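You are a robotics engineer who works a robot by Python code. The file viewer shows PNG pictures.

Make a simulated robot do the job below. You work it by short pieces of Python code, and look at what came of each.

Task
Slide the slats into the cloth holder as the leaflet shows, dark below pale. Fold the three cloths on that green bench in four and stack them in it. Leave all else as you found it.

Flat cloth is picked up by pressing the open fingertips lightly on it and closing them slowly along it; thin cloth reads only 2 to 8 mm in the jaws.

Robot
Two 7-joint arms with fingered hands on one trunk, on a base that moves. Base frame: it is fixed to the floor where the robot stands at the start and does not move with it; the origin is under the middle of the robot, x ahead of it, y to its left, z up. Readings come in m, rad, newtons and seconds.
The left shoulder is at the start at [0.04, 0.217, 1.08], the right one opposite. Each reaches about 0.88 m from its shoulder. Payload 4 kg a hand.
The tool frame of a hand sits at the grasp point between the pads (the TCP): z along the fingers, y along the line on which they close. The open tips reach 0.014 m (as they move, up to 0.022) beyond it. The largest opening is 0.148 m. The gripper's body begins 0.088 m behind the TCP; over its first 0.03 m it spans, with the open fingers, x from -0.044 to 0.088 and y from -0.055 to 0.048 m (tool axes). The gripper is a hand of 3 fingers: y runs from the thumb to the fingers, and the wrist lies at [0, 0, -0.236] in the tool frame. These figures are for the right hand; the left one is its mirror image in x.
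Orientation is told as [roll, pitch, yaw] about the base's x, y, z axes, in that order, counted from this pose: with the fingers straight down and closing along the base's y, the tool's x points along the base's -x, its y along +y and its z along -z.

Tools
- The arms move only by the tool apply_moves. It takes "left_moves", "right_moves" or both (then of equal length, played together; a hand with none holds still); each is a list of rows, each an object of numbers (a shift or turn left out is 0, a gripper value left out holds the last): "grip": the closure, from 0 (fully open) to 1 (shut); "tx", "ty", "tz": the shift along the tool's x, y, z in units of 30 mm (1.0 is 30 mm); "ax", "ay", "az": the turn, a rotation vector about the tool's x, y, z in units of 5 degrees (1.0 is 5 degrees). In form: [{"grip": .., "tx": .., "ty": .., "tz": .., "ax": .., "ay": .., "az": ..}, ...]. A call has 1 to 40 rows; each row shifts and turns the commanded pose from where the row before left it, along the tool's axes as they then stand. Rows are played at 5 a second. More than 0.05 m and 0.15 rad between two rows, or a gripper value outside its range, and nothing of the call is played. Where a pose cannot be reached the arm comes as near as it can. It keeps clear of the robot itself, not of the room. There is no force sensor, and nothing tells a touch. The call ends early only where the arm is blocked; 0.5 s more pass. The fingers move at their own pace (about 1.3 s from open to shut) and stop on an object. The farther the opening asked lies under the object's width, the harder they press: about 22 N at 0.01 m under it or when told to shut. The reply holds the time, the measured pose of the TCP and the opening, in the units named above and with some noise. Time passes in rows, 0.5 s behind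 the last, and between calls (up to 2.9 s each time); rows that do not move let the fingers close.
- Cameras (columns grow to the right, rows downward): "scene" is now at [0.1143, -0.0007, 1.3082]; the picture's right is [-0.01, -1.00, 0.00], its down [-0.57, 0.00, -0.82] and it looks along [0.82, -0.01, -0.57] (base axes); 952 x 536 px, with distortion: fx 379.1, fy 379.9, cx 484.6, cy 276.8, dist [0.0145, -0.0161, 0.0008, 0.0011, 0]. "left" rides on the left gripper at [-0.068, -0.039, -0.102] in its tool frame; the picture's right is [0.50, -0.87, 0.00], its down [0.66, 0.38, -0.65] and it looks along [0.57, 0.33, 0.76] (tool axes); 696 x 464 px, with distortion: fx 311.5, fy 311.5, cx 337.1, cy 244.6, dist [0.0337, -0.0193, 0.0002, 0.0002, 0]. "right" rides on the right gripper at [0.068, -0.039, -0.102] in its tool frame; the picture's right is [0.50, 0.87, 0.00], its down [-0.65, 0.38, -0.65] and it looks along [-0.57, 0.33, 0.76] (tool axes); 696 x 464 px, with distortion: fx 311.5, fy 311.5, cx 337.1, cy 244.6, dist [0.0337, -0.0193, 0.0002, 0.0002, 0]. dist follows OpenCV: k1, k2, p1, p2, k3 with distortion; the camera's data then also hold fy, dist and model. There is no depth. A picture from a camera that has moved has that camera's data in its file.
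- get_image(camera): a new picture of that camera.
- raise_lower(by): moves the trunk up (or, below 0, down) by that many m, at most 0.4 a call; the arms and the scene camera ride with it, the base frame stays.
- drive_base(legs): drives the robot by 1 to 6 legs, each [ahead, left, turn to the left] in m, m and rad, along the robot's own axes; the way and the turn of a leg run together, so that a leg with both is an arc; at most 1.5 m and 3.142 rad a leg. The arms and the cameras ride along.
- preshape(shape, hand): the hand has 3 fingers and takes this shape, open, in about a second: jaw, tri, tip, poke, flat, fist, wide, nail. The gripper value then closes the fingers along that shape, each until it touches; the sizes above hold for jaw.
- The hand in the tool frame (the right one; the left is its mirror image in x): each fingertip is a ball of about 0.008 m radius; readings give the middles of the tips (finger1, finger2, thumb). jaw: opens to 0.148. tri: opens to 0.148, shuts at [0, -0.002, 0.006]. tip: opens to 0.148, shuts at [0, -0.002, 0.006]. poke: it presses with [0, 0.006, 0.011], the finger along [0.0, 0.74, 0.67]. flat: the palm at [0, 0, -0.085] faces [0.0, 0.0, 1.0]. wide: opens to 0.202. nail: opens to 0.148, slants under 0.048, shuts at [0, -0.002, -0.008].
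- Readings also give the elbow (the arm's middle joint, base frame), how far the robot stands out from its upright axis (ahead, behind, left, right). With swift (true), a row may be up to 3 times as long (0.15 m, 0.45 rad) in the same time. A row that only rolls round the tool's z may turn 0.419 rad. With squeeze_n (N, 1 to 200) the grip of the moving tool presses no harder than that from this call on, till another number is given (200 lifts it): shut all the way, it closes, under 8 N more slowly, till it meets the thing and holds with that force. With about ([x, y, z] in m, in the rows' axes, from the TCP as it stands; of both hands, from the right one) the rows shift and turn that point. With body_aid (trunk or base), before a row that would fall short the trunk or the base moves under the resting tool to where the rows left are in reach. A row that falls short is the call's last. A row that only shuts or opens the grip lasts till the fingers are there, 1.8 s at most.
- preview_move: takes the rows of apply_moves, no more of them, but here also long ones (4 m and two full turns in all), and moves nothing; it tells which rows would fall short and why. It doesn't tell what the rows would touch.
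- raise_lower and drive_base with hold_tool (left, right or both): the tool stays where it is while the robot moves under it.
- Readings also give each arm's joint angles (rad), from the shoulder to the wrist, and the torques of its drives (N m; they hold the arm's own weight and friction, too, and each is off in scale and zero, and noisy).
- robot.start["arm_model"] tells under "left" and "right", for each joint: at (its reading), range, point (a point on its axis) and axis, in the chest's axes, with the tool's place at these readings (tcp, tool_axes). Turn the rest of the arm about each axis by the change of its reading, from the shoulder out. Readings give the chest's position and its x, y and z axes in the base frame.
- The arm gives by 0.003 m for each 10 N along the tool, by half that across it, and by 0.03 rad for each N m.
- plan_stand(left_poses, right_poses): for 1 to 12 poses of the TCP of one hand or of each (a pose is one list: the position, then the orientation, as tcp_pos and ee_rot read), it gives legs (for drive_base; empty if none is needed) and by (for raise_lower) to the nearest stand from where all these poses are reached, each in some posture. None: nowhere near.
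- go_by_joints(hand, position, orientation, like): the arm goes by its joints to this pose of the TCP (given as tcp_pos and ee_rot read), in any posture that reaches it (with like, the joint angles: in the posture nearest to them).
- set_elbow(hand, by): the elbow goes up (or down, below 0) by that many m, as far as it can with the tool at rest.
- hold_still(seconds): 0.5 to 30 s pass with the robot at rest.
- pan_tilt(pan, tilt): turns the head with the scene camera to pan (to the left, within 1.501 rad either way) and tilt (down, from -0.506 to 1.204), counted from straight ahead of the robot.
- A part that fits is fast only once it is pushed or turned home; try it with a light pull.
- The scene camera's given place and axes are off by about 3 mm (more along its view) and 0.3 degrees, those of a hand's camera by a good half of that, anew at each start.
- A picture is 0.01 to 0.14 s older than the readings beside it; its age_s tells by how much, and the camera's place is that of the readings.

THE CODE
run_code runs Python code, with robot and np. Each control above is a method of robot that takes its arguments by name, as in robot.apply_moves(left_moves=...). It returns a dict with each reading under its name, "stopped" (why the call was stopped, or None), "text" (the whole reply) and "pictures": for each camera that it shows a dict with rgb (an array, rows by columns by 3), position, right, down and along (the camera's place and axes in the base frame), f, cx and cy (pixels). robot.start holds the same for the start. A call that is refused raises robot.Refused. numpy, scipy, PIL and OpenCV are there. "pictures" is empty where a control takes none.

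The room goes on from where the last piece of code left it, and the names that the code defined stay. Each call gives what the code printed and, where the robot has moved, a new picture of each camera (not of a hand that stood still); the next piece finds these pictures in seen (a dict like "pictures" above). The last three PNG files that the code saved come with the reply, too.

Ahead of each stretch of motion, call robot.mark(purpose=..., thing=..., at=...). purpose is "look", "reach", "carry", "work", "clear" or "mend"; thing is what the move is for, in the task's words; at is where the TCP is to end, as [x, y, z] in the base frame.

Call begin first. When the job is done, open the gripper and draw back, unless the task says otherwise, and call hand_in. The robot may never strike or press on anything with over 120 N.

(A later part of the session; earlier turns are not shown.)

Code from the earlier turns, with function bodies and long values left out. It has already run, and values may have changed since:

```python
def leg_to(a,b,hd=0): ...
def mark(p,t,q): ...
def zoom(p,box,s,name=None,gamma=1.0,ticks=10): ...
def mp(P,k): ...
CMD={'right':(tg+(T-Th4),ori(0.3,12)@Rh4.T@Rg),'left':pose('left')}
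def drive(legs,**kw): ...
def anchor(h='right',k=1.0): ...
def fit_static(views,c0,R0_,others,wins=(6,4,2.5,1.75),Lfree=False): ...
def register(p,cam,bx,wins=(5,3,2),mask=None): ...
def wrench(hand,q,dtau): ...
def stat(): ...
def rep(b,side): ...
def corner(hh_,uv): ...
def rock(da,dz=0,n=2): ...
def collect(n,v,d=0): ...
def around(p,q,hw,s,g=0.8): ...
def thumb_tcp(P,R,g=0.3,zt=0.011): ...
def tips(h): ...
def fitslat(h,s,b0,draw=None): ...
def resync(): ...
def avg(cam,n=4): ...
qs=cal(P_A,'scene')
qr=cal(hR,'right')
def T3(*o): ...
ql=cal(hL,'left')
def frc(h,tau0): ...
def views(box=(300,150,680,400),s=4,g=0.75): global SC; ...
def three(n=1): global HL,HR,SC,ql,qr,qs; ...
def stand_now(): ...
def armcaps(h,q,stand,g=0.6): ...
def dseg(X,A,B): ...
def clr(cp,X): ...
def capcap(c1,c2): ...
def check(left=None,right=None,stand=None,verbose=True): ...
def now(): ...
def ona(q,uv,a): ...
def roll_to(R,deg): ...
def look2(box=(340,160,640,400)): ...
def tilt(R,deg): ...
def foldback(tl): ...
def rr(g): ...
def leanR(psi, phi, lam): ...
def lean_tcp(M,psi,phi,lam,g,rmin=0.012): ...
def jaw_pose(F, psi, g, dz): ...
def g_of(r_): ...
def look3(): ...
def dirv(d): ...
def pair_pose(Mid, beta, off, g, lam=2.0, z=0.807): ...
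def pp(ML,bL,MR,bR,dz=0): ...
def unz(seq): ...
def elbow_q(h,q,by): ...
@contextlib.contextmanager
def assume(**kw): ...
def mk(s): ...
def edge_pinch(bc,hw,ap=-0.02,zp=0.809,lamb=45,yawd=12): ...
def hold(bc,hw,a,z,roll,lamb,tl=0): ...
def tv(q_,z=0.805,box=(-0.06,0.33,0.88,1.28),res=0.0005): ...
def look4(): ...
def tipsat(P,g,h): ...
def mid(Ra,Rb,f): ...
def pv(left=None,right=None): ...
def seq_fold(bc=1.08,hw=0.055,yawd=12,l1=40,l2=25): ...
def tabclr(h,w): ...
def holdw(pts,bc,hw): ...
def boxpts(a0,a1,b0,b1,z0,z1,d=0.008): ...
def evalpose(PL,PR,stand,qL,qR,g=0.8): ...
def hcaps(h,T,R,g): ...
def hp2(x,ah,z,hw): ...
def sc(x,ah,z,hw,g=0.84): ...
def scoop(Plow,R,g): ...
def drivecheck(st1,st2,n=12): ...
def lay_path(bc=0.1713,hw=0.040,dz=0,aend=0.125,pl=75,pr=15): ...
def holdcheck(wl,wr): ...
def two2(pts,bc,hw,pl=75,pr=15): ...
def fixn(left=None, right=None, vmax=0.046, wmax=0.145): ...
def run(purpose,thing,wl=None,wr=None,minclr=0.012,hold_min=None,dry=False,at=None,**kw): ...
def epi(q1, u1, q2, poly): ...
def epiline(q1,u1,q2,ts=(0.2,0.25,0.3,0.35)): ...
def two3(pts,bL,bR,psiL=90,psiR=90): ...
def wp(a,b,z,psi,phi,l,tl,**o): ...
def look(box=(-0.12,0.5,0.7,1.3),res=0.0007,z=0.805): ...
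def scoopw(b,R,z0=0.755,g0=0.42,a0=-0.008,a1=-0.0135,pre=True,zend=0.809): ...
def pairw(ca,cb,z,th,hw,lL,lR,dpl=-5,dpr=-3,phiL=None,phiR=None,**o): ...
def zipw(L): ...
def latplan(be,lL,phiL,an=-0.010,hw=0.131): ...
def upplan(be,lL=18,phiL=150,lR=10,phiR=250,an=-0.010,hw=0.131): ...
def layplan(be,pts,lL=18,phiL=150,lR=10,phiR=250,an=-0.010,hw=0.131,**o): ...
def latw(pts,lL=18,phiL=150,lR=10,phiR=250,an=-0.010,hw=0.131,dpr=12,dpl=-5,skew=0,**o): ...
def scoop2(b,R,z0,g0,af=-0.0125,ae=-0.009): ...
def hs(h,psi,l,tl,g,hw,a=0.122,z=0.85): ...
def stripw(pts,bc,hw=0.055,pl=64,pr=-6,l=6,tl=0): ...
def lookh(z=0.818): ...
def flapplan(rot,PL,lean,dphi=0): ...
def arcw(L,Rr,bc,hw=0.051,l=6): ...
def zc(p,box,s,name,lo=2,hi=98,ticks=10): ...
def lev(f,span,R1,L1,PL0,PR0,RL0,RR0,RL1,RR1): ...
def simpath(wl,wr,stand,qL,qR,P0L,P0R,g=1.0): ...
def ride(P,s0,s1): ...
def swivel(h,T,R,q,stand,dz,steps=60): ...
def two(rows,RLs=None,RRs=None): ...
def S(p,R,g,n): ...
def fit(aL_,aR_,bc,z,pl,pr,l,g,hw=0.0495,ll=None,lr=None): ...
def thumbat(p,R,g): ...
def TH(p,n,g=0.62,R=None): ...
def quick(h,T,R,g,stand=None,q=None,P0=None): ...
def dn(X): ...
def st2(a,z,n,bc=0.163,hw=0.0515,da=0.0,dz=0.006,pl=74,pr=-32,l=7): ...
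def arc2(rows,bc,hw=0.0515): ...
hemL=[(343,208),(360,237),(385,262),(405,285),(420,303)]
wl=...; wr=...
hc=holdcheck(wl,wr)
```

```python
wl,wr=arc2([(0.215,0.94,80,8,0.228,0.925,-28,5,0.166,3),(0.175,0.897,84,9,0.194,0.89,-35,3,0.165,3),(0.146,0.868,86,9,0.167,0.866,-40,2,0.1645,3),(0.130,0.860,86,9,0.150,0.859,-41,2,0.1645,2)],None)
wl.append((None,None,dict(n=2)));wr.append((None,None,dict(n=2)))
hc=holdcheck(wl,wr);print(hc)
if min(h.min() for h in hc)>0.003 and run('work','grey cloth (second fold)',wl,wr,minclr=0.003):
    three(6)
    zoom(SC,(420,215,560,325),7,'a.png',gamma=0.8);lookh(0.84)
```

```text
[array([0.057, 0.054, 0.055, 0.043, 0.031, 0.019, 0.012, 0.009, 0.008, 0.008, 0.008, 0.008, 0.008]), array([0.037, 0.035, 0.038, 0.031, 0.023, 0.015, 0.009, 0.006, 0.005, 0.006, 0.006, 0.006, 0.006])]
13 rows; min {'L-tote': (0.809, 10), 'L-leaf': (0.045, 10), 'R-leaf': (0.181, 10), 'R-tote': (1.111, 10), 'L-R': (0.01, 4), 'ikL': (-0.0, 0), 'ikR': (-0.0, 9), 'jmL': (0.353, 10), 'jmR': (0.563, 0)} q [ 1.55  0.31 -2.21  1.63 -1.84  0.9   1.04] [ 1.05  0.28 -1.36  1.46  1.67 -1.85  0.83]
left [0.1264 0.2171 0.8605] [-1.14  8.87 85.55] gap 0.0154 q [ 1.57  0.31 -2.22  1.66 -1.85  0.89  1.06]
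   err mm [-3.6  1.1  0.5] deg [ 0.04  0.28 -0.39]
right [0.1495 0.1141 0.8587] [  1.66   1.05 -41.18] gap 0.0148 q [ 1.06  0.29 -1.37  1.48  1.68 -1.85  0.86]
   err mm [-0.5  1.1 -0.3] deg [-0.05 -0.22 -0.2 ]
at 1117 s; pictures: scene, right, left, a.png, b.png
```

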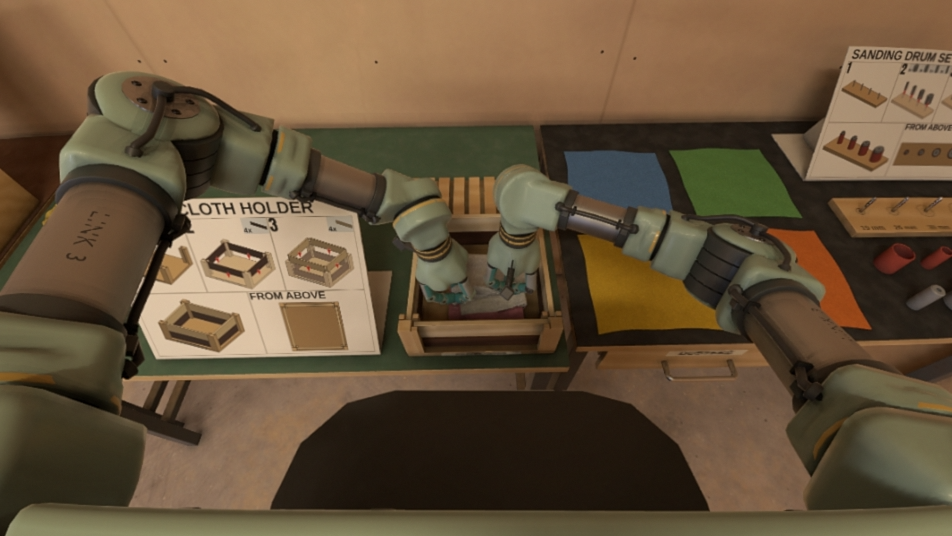

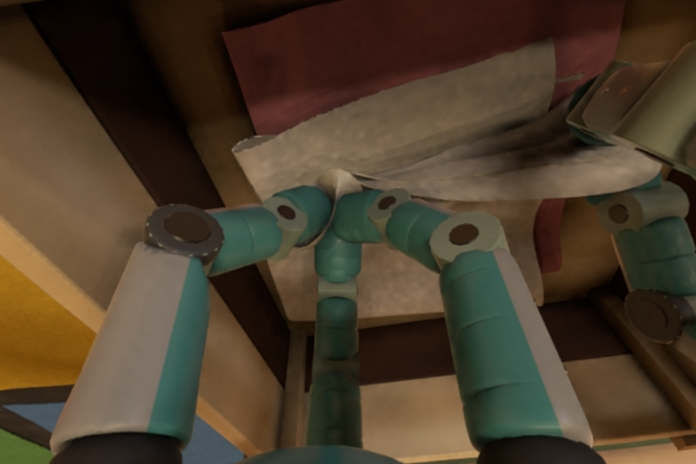

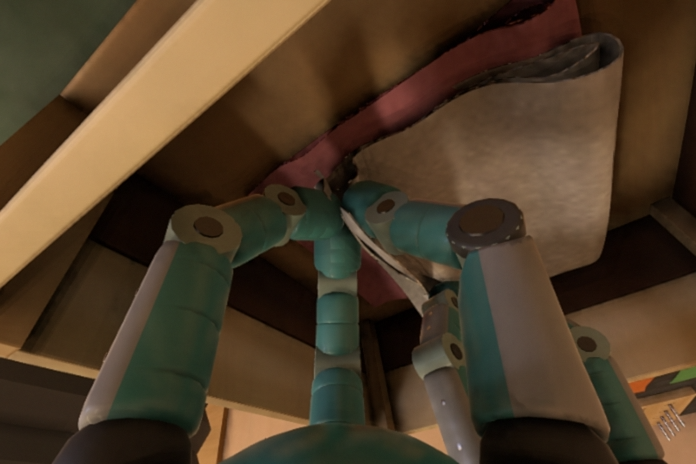

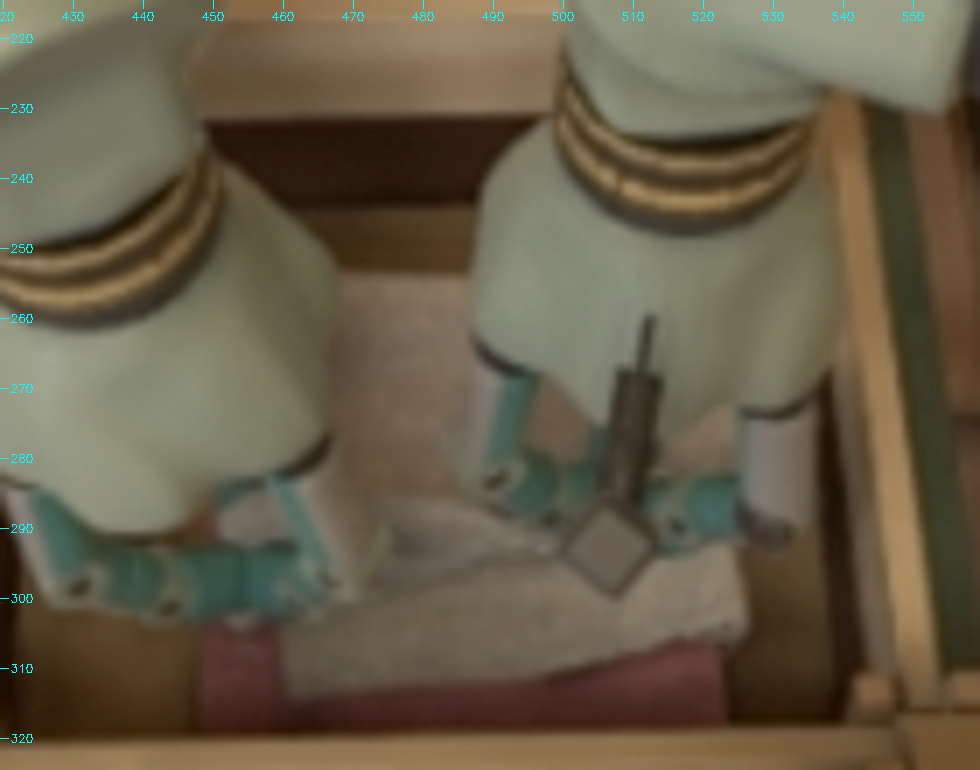

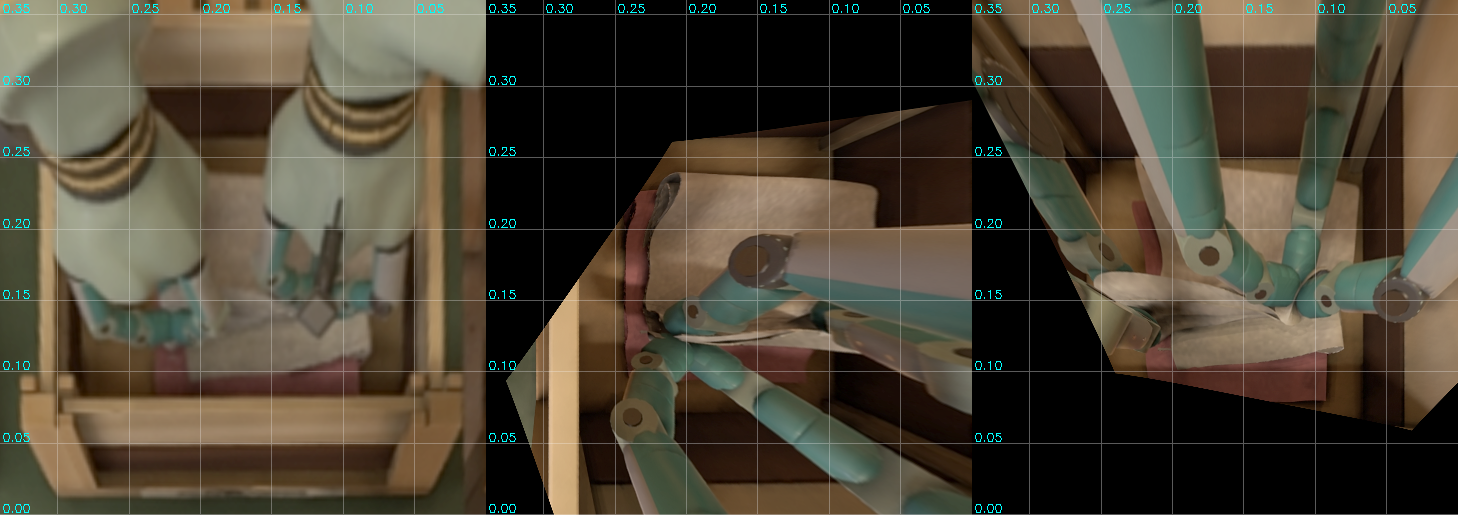

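```python
PLf,PRf=CMD['left'][0],CMD['right'][0]
wl=[(PLf+[-0.008,-0.001,0.002],None,dict(n=1)),(PLf+[-0.018,-0.002,0.006],None,dict(n=3,g=0.76)),(PLf+[-0.029,-0.003,0.008],None,dict(n=3)),(PLf+[-0.029,-0.003,0.042],None,dict(n=4,g=0.72)),(None,None,dict(n=1))]
wr=[(PRf+[-0.009,0.001,0.002],None,dict(n=1)),(PRf+[-0.022,0.003,0.006],None,dict(n=3,g=0.76)),(PRf+[-0.036,0.003,0.009],None,dict(n=3)),(PRf+[-0.036,0.002,0.043],None,dict(n=4,g=0.72)),(None,None,dict(n=1))]
hc=holdcheck(wl,wr);print(hc)
if min(h.min() for h in hc)>0.002 and run('clear','grey cloth',wl,wr,minclr=0.002):
    three(6)
    zoom(SC,(420,215,560,325),7,'a.png',gamma=0.8);lookh(0.84)
```

```text
[array([0.009, 0.008, 0.007, 0.006, 0.007, 0.007, 0.008, 0.008, 0.011, 0.016, 0.021, 0.021]), array([0.007, 0.006, 0.006, 0.006, 0.006, 0.006, 0.006, 0.009, 0.014, 0.018, 0.021, 0.021])]
12 rows; min {'L-tote': (0.809, 6), 'L-leaf': (0.027, 10), 'R-leaf': (0.17, 6), 'R-tote': (1.104, 5), 'L-R': (-0.001, 6), 'ikL': (-0.0, 10), 'ikR': (-0.0, 7), 'jmL': (0.331, 6), 'jmR': (0.697, 0)} q [ 1.66  0.34 -2.22  1.82 -1.89  0.93  1.18] [ 1.13  0.34 -1.42  1.68  1.79 -1.93  1.05]
NOT RUN
at 1117 s; pictures: scene
```

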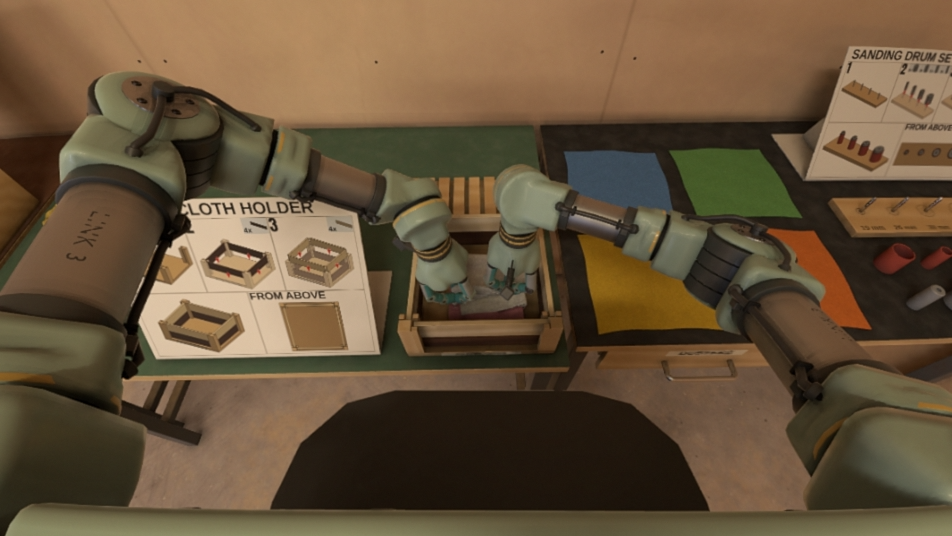

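```python
RLr=leanR(82,95,10);RRr=leanR(-45,268,2)
wl=[(PLf+[-0.008,0,0.002],None,dict(n=1)),(PLf+[-0.019,-0.001,0.007],RLr,dict(n=3,g=0.77)),(PLf+[-0.030,-0.001,0.009],None,dict(n=3)),(PLf+[-0.030,0.002,0.042],None,dict(n=4,g=0.74)),(None,None,dict(n=1))]
wr=[(PRf+[-0.009,0,0.002],None,dict(n=1)),(PRf+[-0.021,0,0.006],RRr,dict(n=3,g=0.77)),(PRf+[-0.034,0,0.009],None,dict(n=3)),(PRf+[-0.034,-0.003,0.043],None,dict(n=4,g=0.74)),(None,None,dict(n=1))]
hc=holdcheck(wl,wr);print(hc)
if min(h.min() for h in hc)>0.002 and run('clear','grey cloth',wl,wr,minclr=0.004):
    three(6)
    zoom(SC,(420,215,560,325),7,'a.png',gamma=0.8);lookh(0.84)
```

```text
[array([0.008, 0.006, 0.005, 0.004, 0.004, 0.003, 0.003, 0.004, 0.007, 0.013, 0.018, 0.018]), array([0.006, 0.006, 0.005, 0.005, 0.005, 0.005, 0.006, 0.009, 0.013, 0.016, 0.019, 0.019])]
12 rows; min {'L-tote': (0.805, 6), 'L-leaf': (0.024, 10), 'R-leaf': (0.172, 6), 'R-tote': (1.106, 4), 'L-R': (0.009, 0), 'ikL': (-0.0, 10), 'ikR': (-0.0, 7), 'jmL': (0.326, 6), 'jmR': (0.699, 0)} q [ 1.66  0.36 -2.22  1.83 -1.89  0.9   1.11] [ 1.13  0.35 -1.41  1.68  1.79 -1.92  1.11]
left [0.0979 0.2205 0.902 ] [-2.17  9.81 81.92] gap 0.0377 q [ 1.67  0.37 -2.22  1.86 -1.92  0.92  1.13]
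   err mm [-2.1  2.5  0. ] deg [-0.06  0.1   0.1 ]
right [0.1153 0.1104 0.8998] [  1.31   1.52 -45.05] gap 0.0373 q [ 1.13  0.36 -1.41  1.7   1.8  -1.94  1.13]
   err mm [-0.7  0.4 -2.2] deg [ 0.    0.22 -0.06]
at 1120 s; pictures: scene, right, left, a.png, b.png
```

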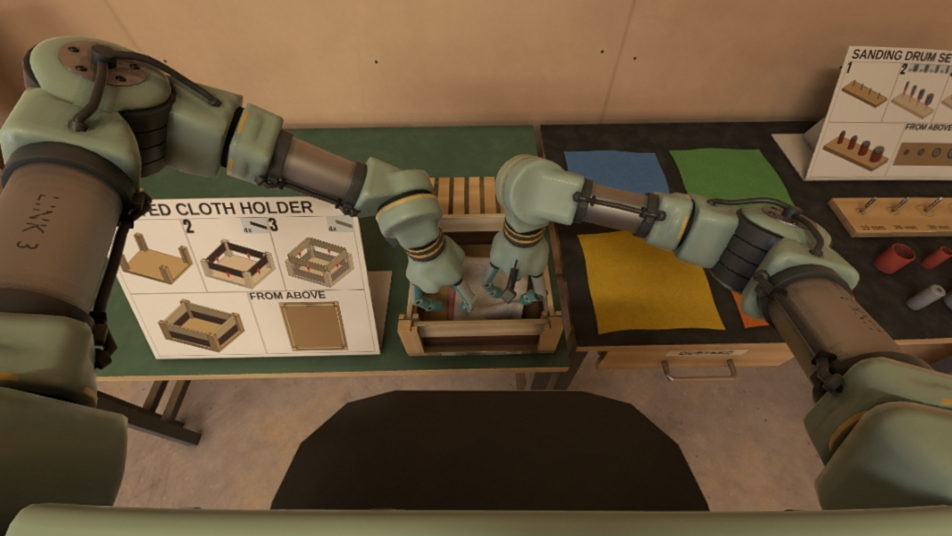

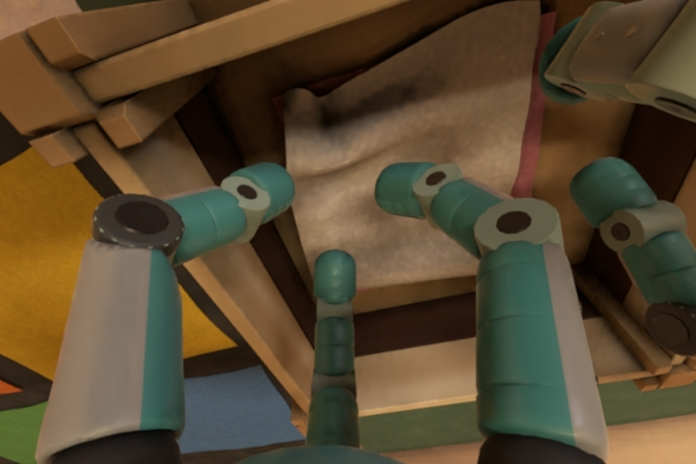

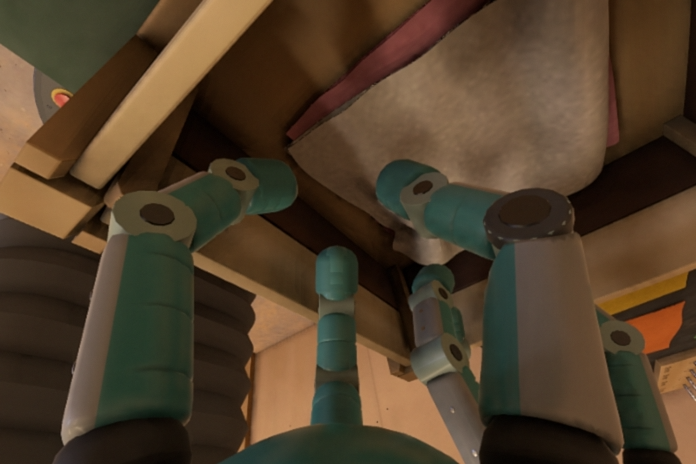

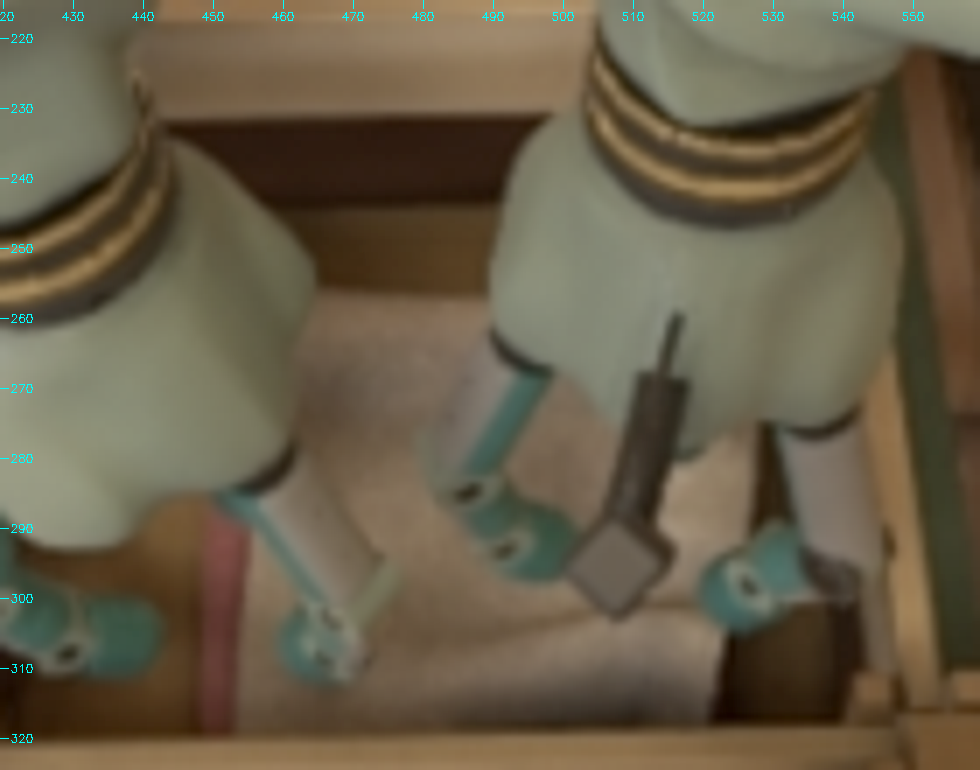

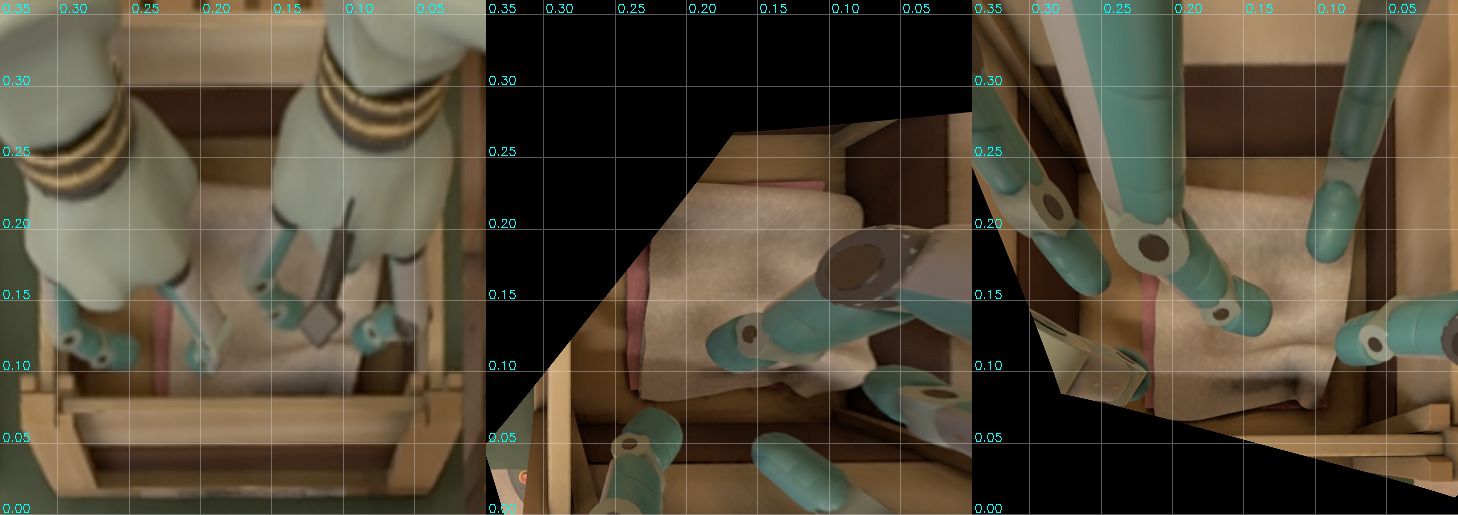

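```python
PLn,PRn=CMD['left'][0],CMD['right'][0]
wl=[(PLn+[0,0.0,0.05],leanR(80,100,8),dict(n=2,g=0.7)),(np.array([0.075,0.245,1.03]),leanR(76,110,9),dict(n=3,g=0.62))]
wr=[(PRn+[0,-0.006,0.05],leanR(-38,268,4),dict(n=2,g=0.7)),(np.array([0.11,0.075,1.01]),leanR(-15,268,10),dict(n=3,g=0.62))]
wl.append((None,None,dict(n=2)));wr.append((None,None,dict(n=2)))
if run('clear','grey cloth',wl,wr,minclr=0.004):
    three(6)
    zoom(SC,(420,215,560,325),7,'a.png',gamma=0.8);lookh(0.835)
```

```text
7 rows; min {'L-tote': (0.814, 0), 'L-leaf': (0.027, 0), 'R-leaf': (0.181, 0), 'R-tote': (1.113, 0), 'L-R': (0.013, 0), 'ikL': (-0.0, 5), 'ikR': (-0.0, 2), 'jmL': (0.36, 0), 'jmR': (0.627, 4)} q [ 1.96  0.47 -2.17  2.09 -1.78  1.06  1.  ] [ 1.23  0.53 -1.24  1.89  2.05 -2.01  0.63]
left [0.0746 0.2469 1.03  ] [-4.95  7.2  75.76] gap 0.0549 q [ 1.98  0.48 -2.17  2.11 -1.79  1.06  1.02]
   err mm [-0.4  1.9  0. ] deg [0.27 0.04 0.07]
right [0.1098 0.0762 1.0094] [ 10.12   2.17 -14.83] gap 0.0546 q [ 1.24  0.53 -1.23  1.91  2.05 -2.01  0.65]
   err mm [-0.2  1.2 -0.6] deg [ 0.34 -0.16 -0.03]
at 1122 s; pictures: scene, right, left, a.png, b.png
```

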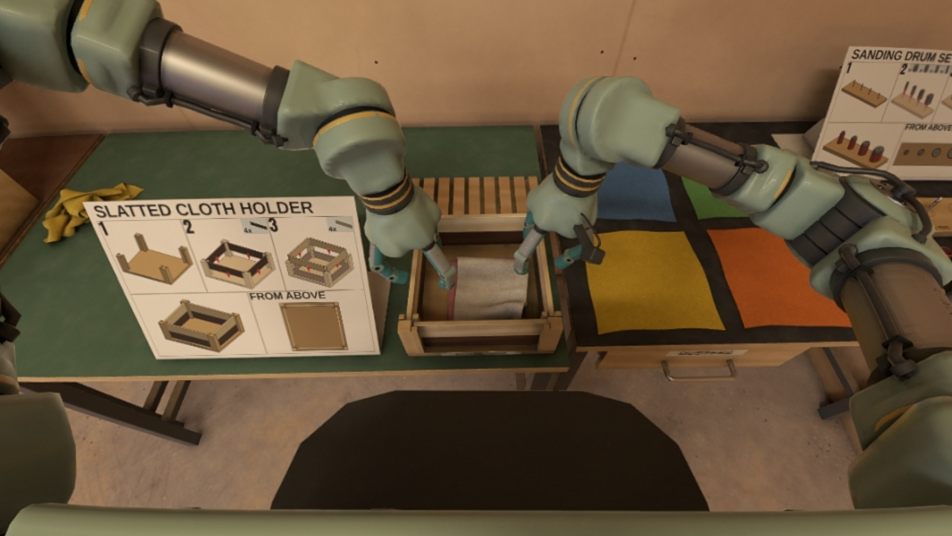

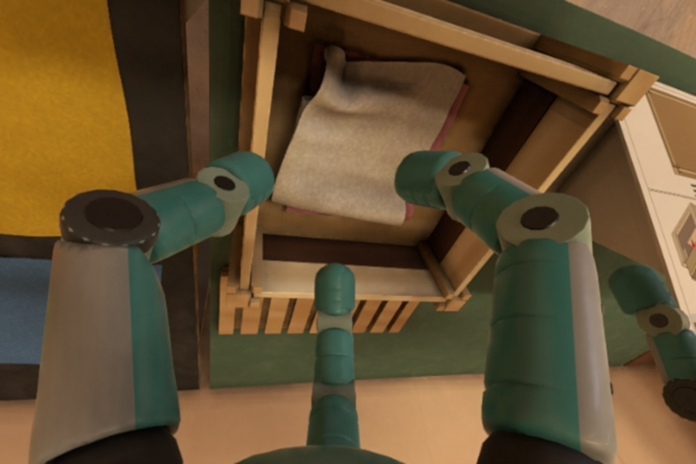

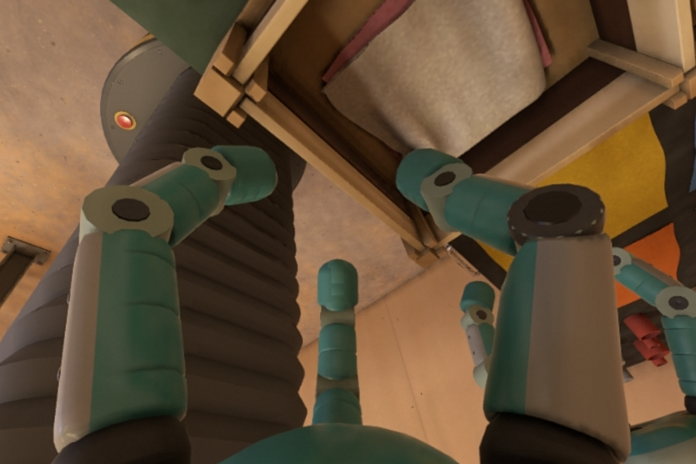

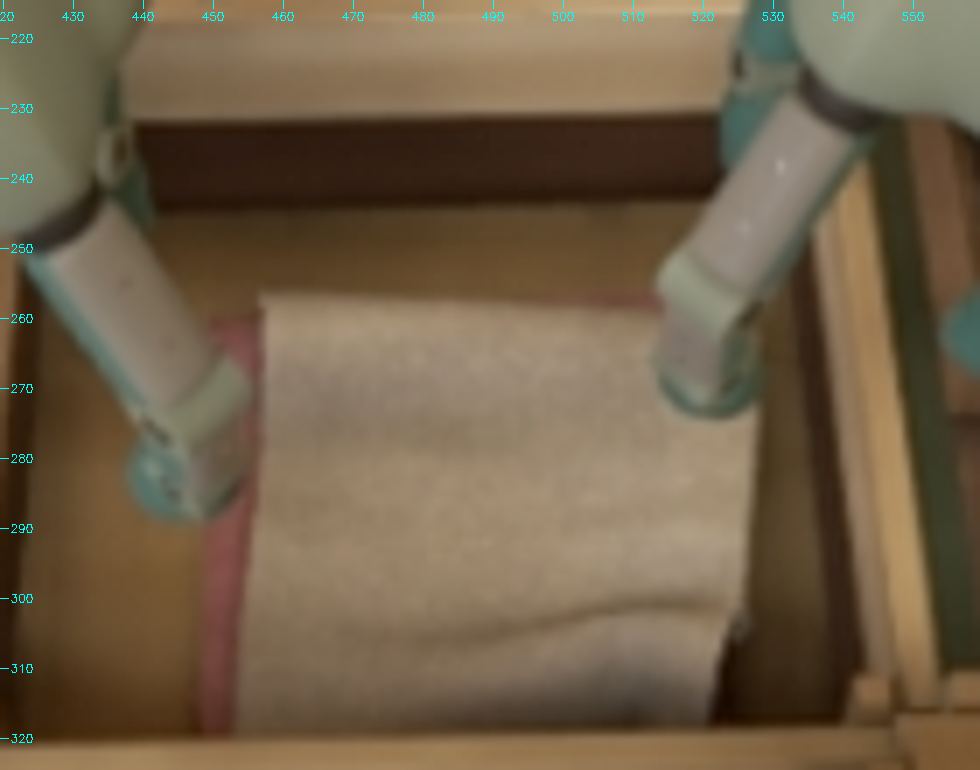

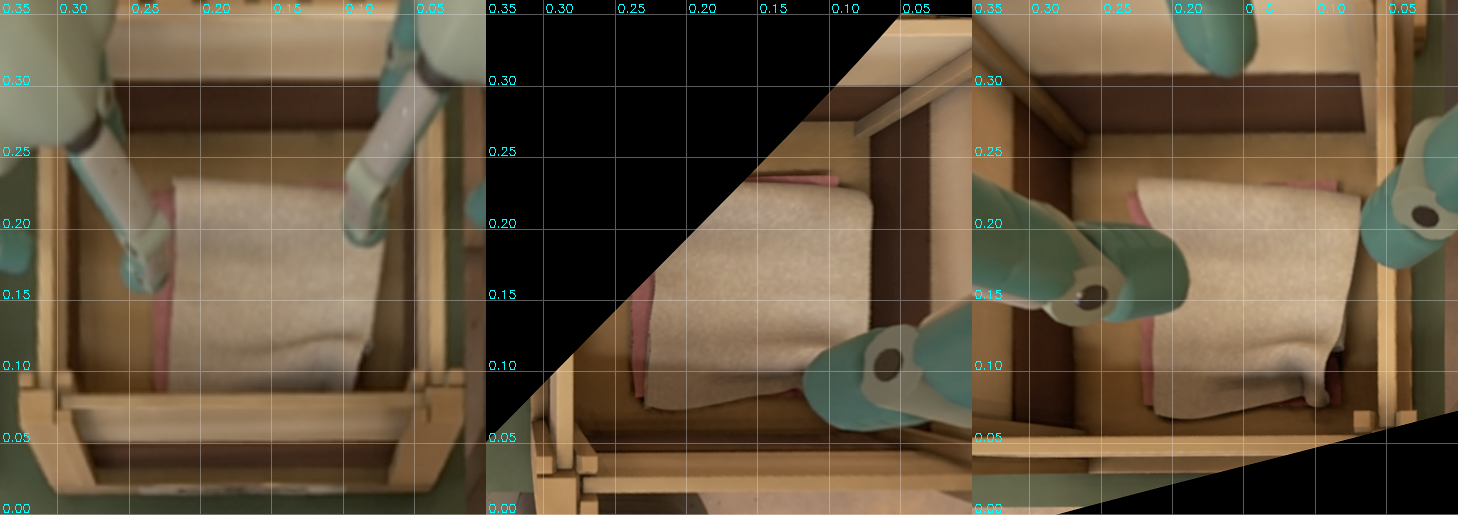

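```python
zoom(HR,(260,20,490,240),4.6,'a.png',gamma=0.6,ticks=20)
zoom(HL,(300,0,570,180),4,'c.png',gamma=0.6,ticks=20)
print('top L',T3((qr,(465,75)),(ql,(323,91))))
print('fold L',T3((qs,(457,256)),(qr,(402,226))),'fold R',T3((qr,(271,199)),(ql,(545,85))))
print('low R',T3((qs,(526,304)),(qr,(304,97))))
```

```text
top L (array([0.0729, 0.2223, 0.8185]), [array([-0.2,  0.2]), array([-0.2,  0.1])])
fold L (array([0.2267, 0.2174, 0.848 ]), [array([0. , 0.1]), array([-0. ,  0.1])]) fold R (array([0.2285, 0.069 , 0.8248]), [array([-0.3,  0.7]), array([-1. ,  0.2])])
low R (array([0.1151, 0.0813, 0.8388]), [array([0., 0.]), array([0.1, 0.1])])
at 1122 s; pictures: a.png, c.png
```

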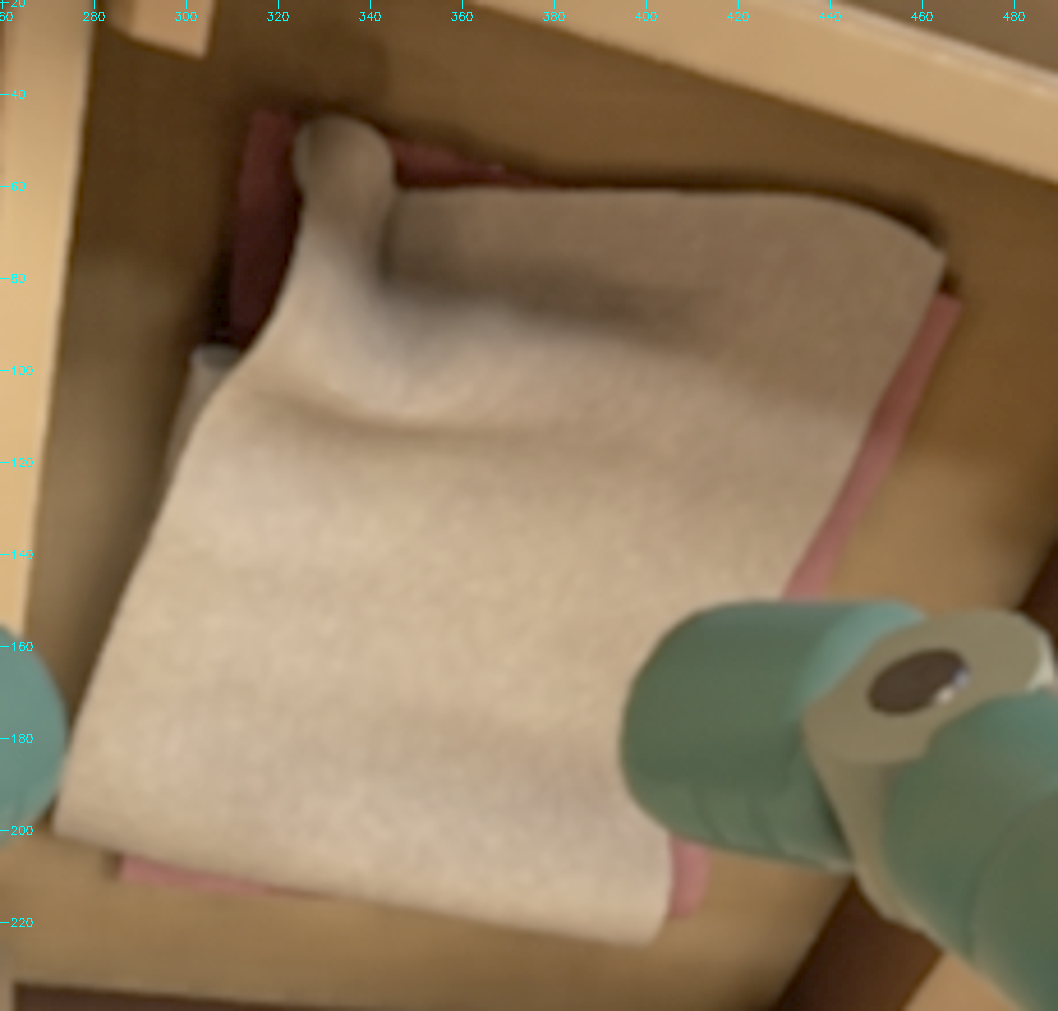

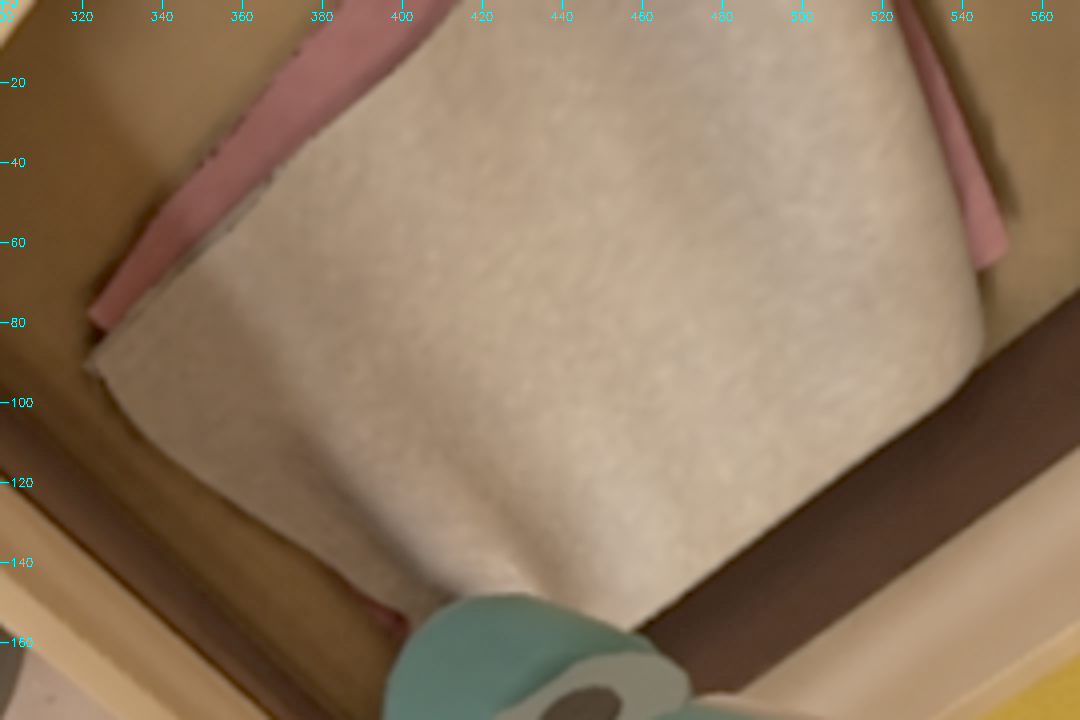

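```python
wl=[(np.array([0.05,0.33,1.16]),leanR(90,130,12),dict(n=5,g=0.62))]
wr=[(np.array([0.0,-0.03,1.14]),leanR(0,255,30),dict(n=5,g=0.62))]
if run('clear','grey cloth',wl,wr,minclr=0.01):
    s0=stand_now();c=[drivecheck(s0,(-0.36,0.95,s0[2],0),30),drivecheck((-0.36,0.95,s0[2],0),(-0.30,1.03,s0[2],0))];print(c)
    if min(c[0].min(),c[1].min())>0.04:
        mark('reach','yellow cloth',np.array([0.1,1.19,1.16]))
        drive([leg_to(-0.37,0.95,0),[0.055,0.07,0]]);resync();print(stand_now());three(6)
        zoom(SC,(340,140,520,280),6,'a.png',gamma=0.8)
```

```text
5 rows; min {'L-tote': (0.79, 4), 'L-leaf': (0.09, 0), 'R-leaf': (0.273, 0), 'R-tote': (1.196, 0), 'L-R': (0.119, 0), 'ikL': (-0.0, 1), 'ikR': (-0.0, 4), 'jmL': (0.264, 4), 'jmR': (0.123, 4)} q [ 2.32  0.78 -2.14  2.25 -1.6   1.27  0.95] [ 1.14  1.1  -0.77  2.39  2.33 -1.76  0.21]
left [0.0454 0.3309 1.1609] [-7.61  9.06 89.28] gap 0.0552 q [ 2.34  0.79 -2.13  2.27 -1.6   1.28  0.96]
   err mm [-4.6  0.9  0.9] deg [ 0.11  0.17 -0.12]
right [-0.0012 -0.0291  1.139 ] [28.94 -7.51 -1.77] gap 0.0546 q [ 1.15  1.1  -0.76  2.4   2.34 -1.77  0.23]
   err mm [-1.2  0.9 -1. ] deg [-0.21 -0.07  0.14]
[array([0.129, 0.243, 0.202]), array([0.133, 0.196, 0.309])]
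base [-0.3192  1.0133  0.0097] 0.6
(np.float64(-0.31546260410795995), np.float64(1.010638045368478), np.float64(1.2814), np.float64(0.5583690062994684))
at 1130 s; pictures: scene, right, left, a.png
```

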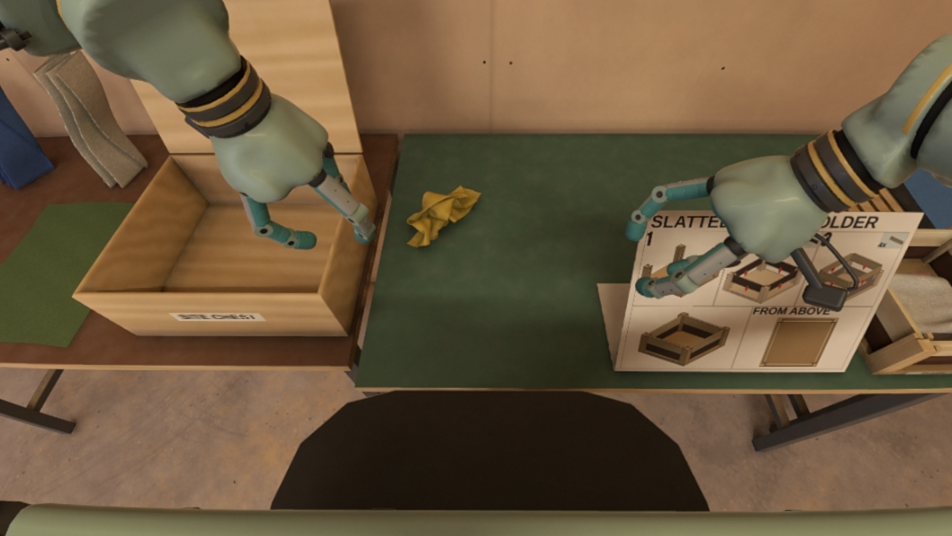

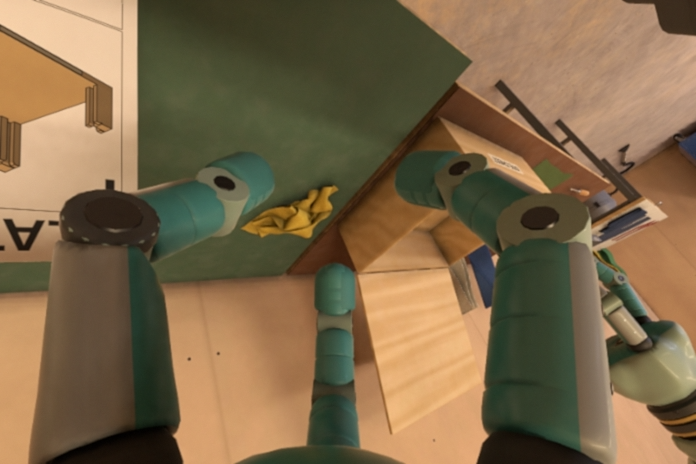

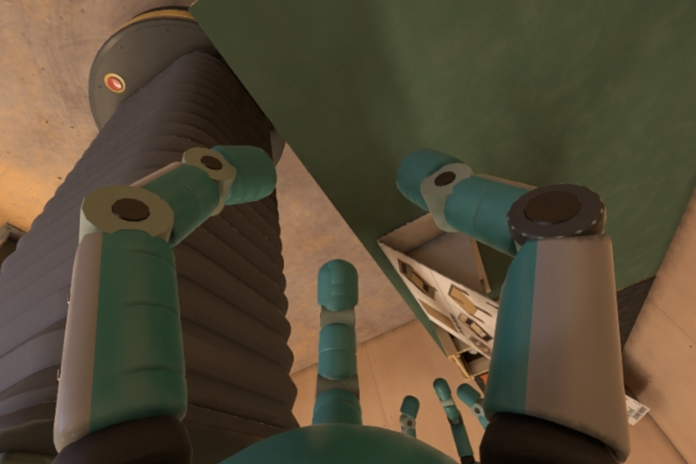

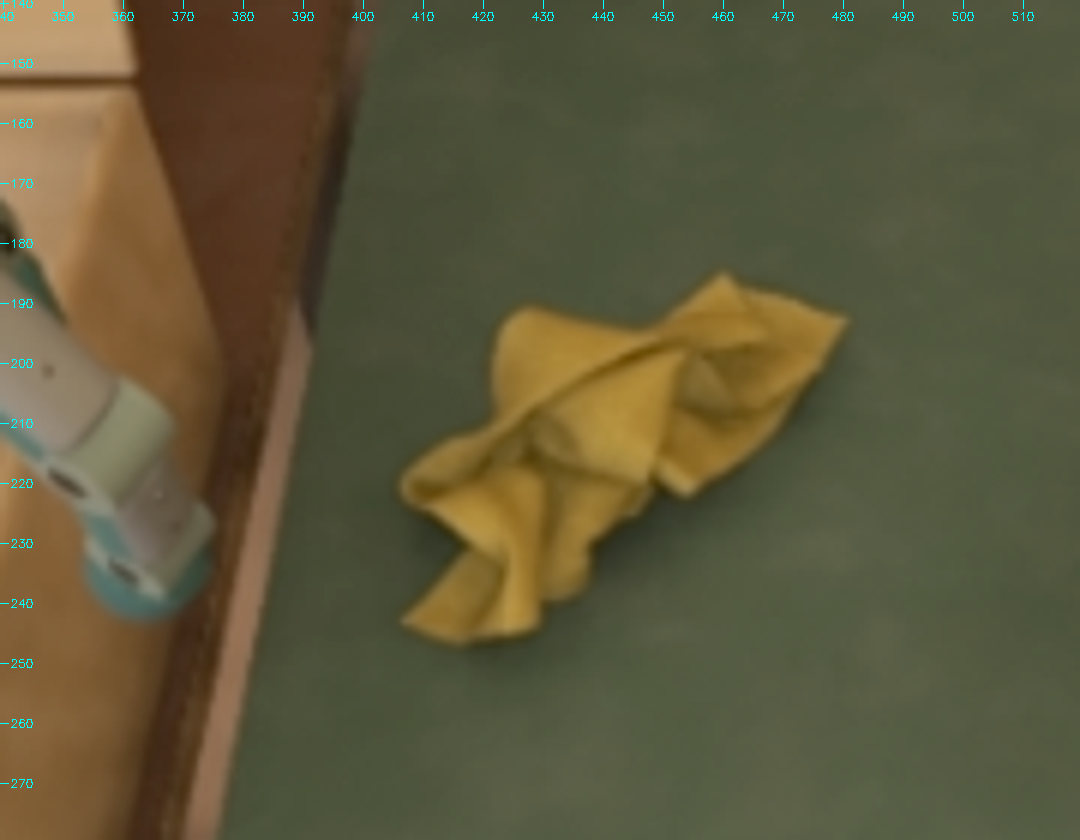

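```python
three(12);qsY,SCY,qrY,HRY=qs,SC,qr,HR
zc(SC,(398,178,490,254),11.5,'a.png',lo=30,hi=100)
zc(HR,(235,175,345,250),9.5,'b.png',lo=10,hi=100)
```

```text
at 1130 s; pictures: a.png, b.png
```

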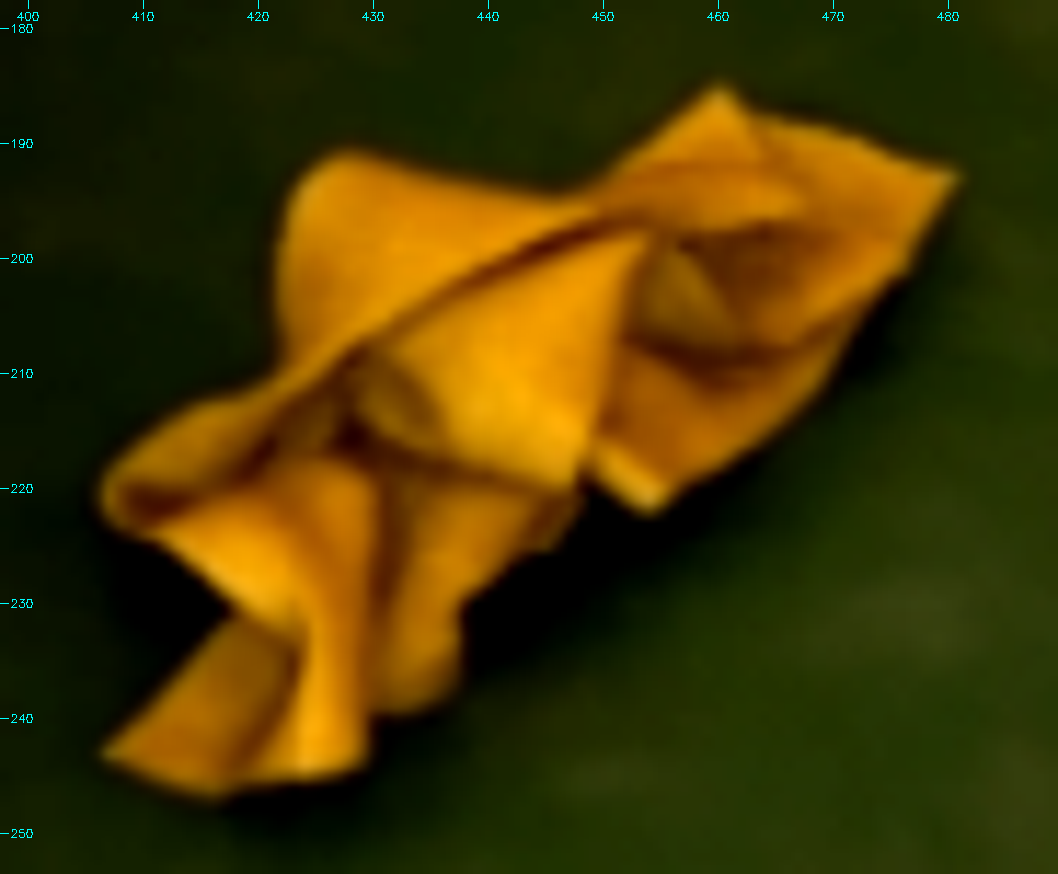

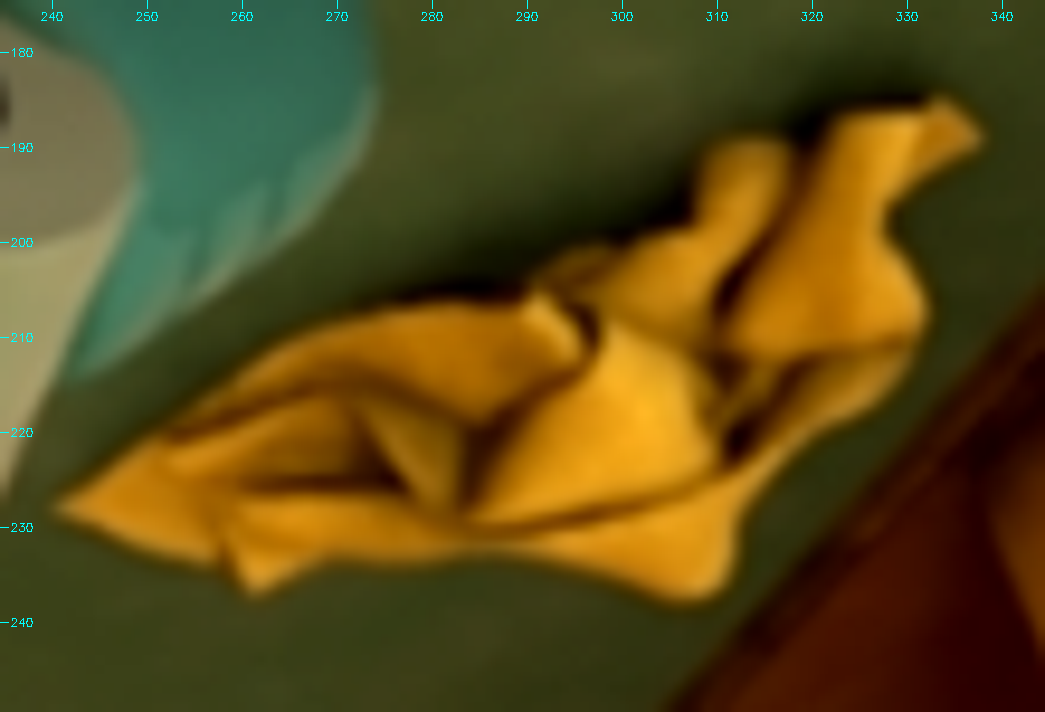

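```python
for nm,u,v in [('corner',(406.5,243),(338,189)),('hem',(417,247),(333.5,185)),('ridge',(424.5,245),(330,186.5)),('ridgeR',(429,244),(323,187)),('lobe2',(433,239.5),(313,189)),('flap',(447,220),(299,208)),('far',(481,193),(240.5,228)),('tip',(460,185),(261,237)),('t2',(454,222),(291,205.5)),('loop',(407,221),(331,209)),('t3',(467,196),(259,227))]:
    print(nm,T3((qsY,u),(qrY,v)))
```

```text
corner (array([0.3308, 1.2011, 0.7972]), [array([-0. ,  0.3]), array([-0.1,  0.3])])
hem (array([0.315 , 1.1741, 0.8034]), [array([-0. ,  0.1]), array([-0. ,  0.1])])
ridge (array([0.3099, 1.1548, 0.8163]), [array([-0. ,  0.3]), array([-0.1,  0.3])])
ridgeR (array([0.32  , 1.1465, 0.8089]), [array([ 0. , -0.1]), array([ 0. , -0.2])])
lobe2 (array([0.3447, 1.1412, 0.7945]), [array([-0.,  0.]), array([-0.,  0.])])
flap (array([0.3718, 1.1074, 0.8303]), [array([-0.1,  0.4]), array([-0.1,  0.4])])
far (array([0.4919, 1.0314, 0.8001]), [array([-0. ,  0.2]), array([-0.1,  0.2])])
tip (array([0.5083, 1.0849, 0.8114]), [array([-0.1,  0.2]), array([-0.1,  0.2])])
t2 (array([0.3739, 1.0918, 0.8227]), [array([-0.,  0.]), array([-0.,  0.])])
loop (array([0.3762, 1.2018, 0.82  ]), [array([-0.1,  0.8]), array([-0.2,  0.8])])
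t3 (array([0.4732, 1.0658, 0.8082]), [array([-0.,  0.]), array([-0.,  0.])])
at 1130 s; pictures: none, as the robot has not moved
```

```python
wl=[(np.array([0.22,1.15,1.05]),leanR(140,140,10),dict(n=7,g=0.55)),(np.array([0.345,1.13,0.94]),leanR(185,160,8),dict(n=7,g=0.5)),(None,None,dict(n=1))]
if run('reach','yellow cloth',wl,None,minclr=0.015):
    three(8)
    zoom(HL,(170,0,520,300),3.1,'a.png',gamma=0.7,ticks=20)
```

```text
15 rows; min {'L-tote': (0.084, 13), 'L-leaf': (0.311, 6), 'R-leaf': (0.144, 0), 'R-tote': (0.472, 0), 'L-R': (0.257, 2), 'ikL': (-0.0, 14), 'ikR': (0.0, 0), 'jmL': (0.318, 0), 'jmR': (0.106, 0)} q [ 1.58  0.16 -2.13  0.84 -1.54  1.22  1.93] [ 1.14  1.1  -0.76  2.41  2.34 -1.77  0.23]
left [0.3497 1.1277 0.9369] [   3.59    7.14 -174.99] gap 0.0723 q [ 1.59  0.18 -2.12  0.88 -1.56  1.21  1.95]
   err mm [ 4.7 -2.3 -3.1] deg [-0.2   0.09 -0.22]
at 1134 s; pictures: scene, left, a.png
```

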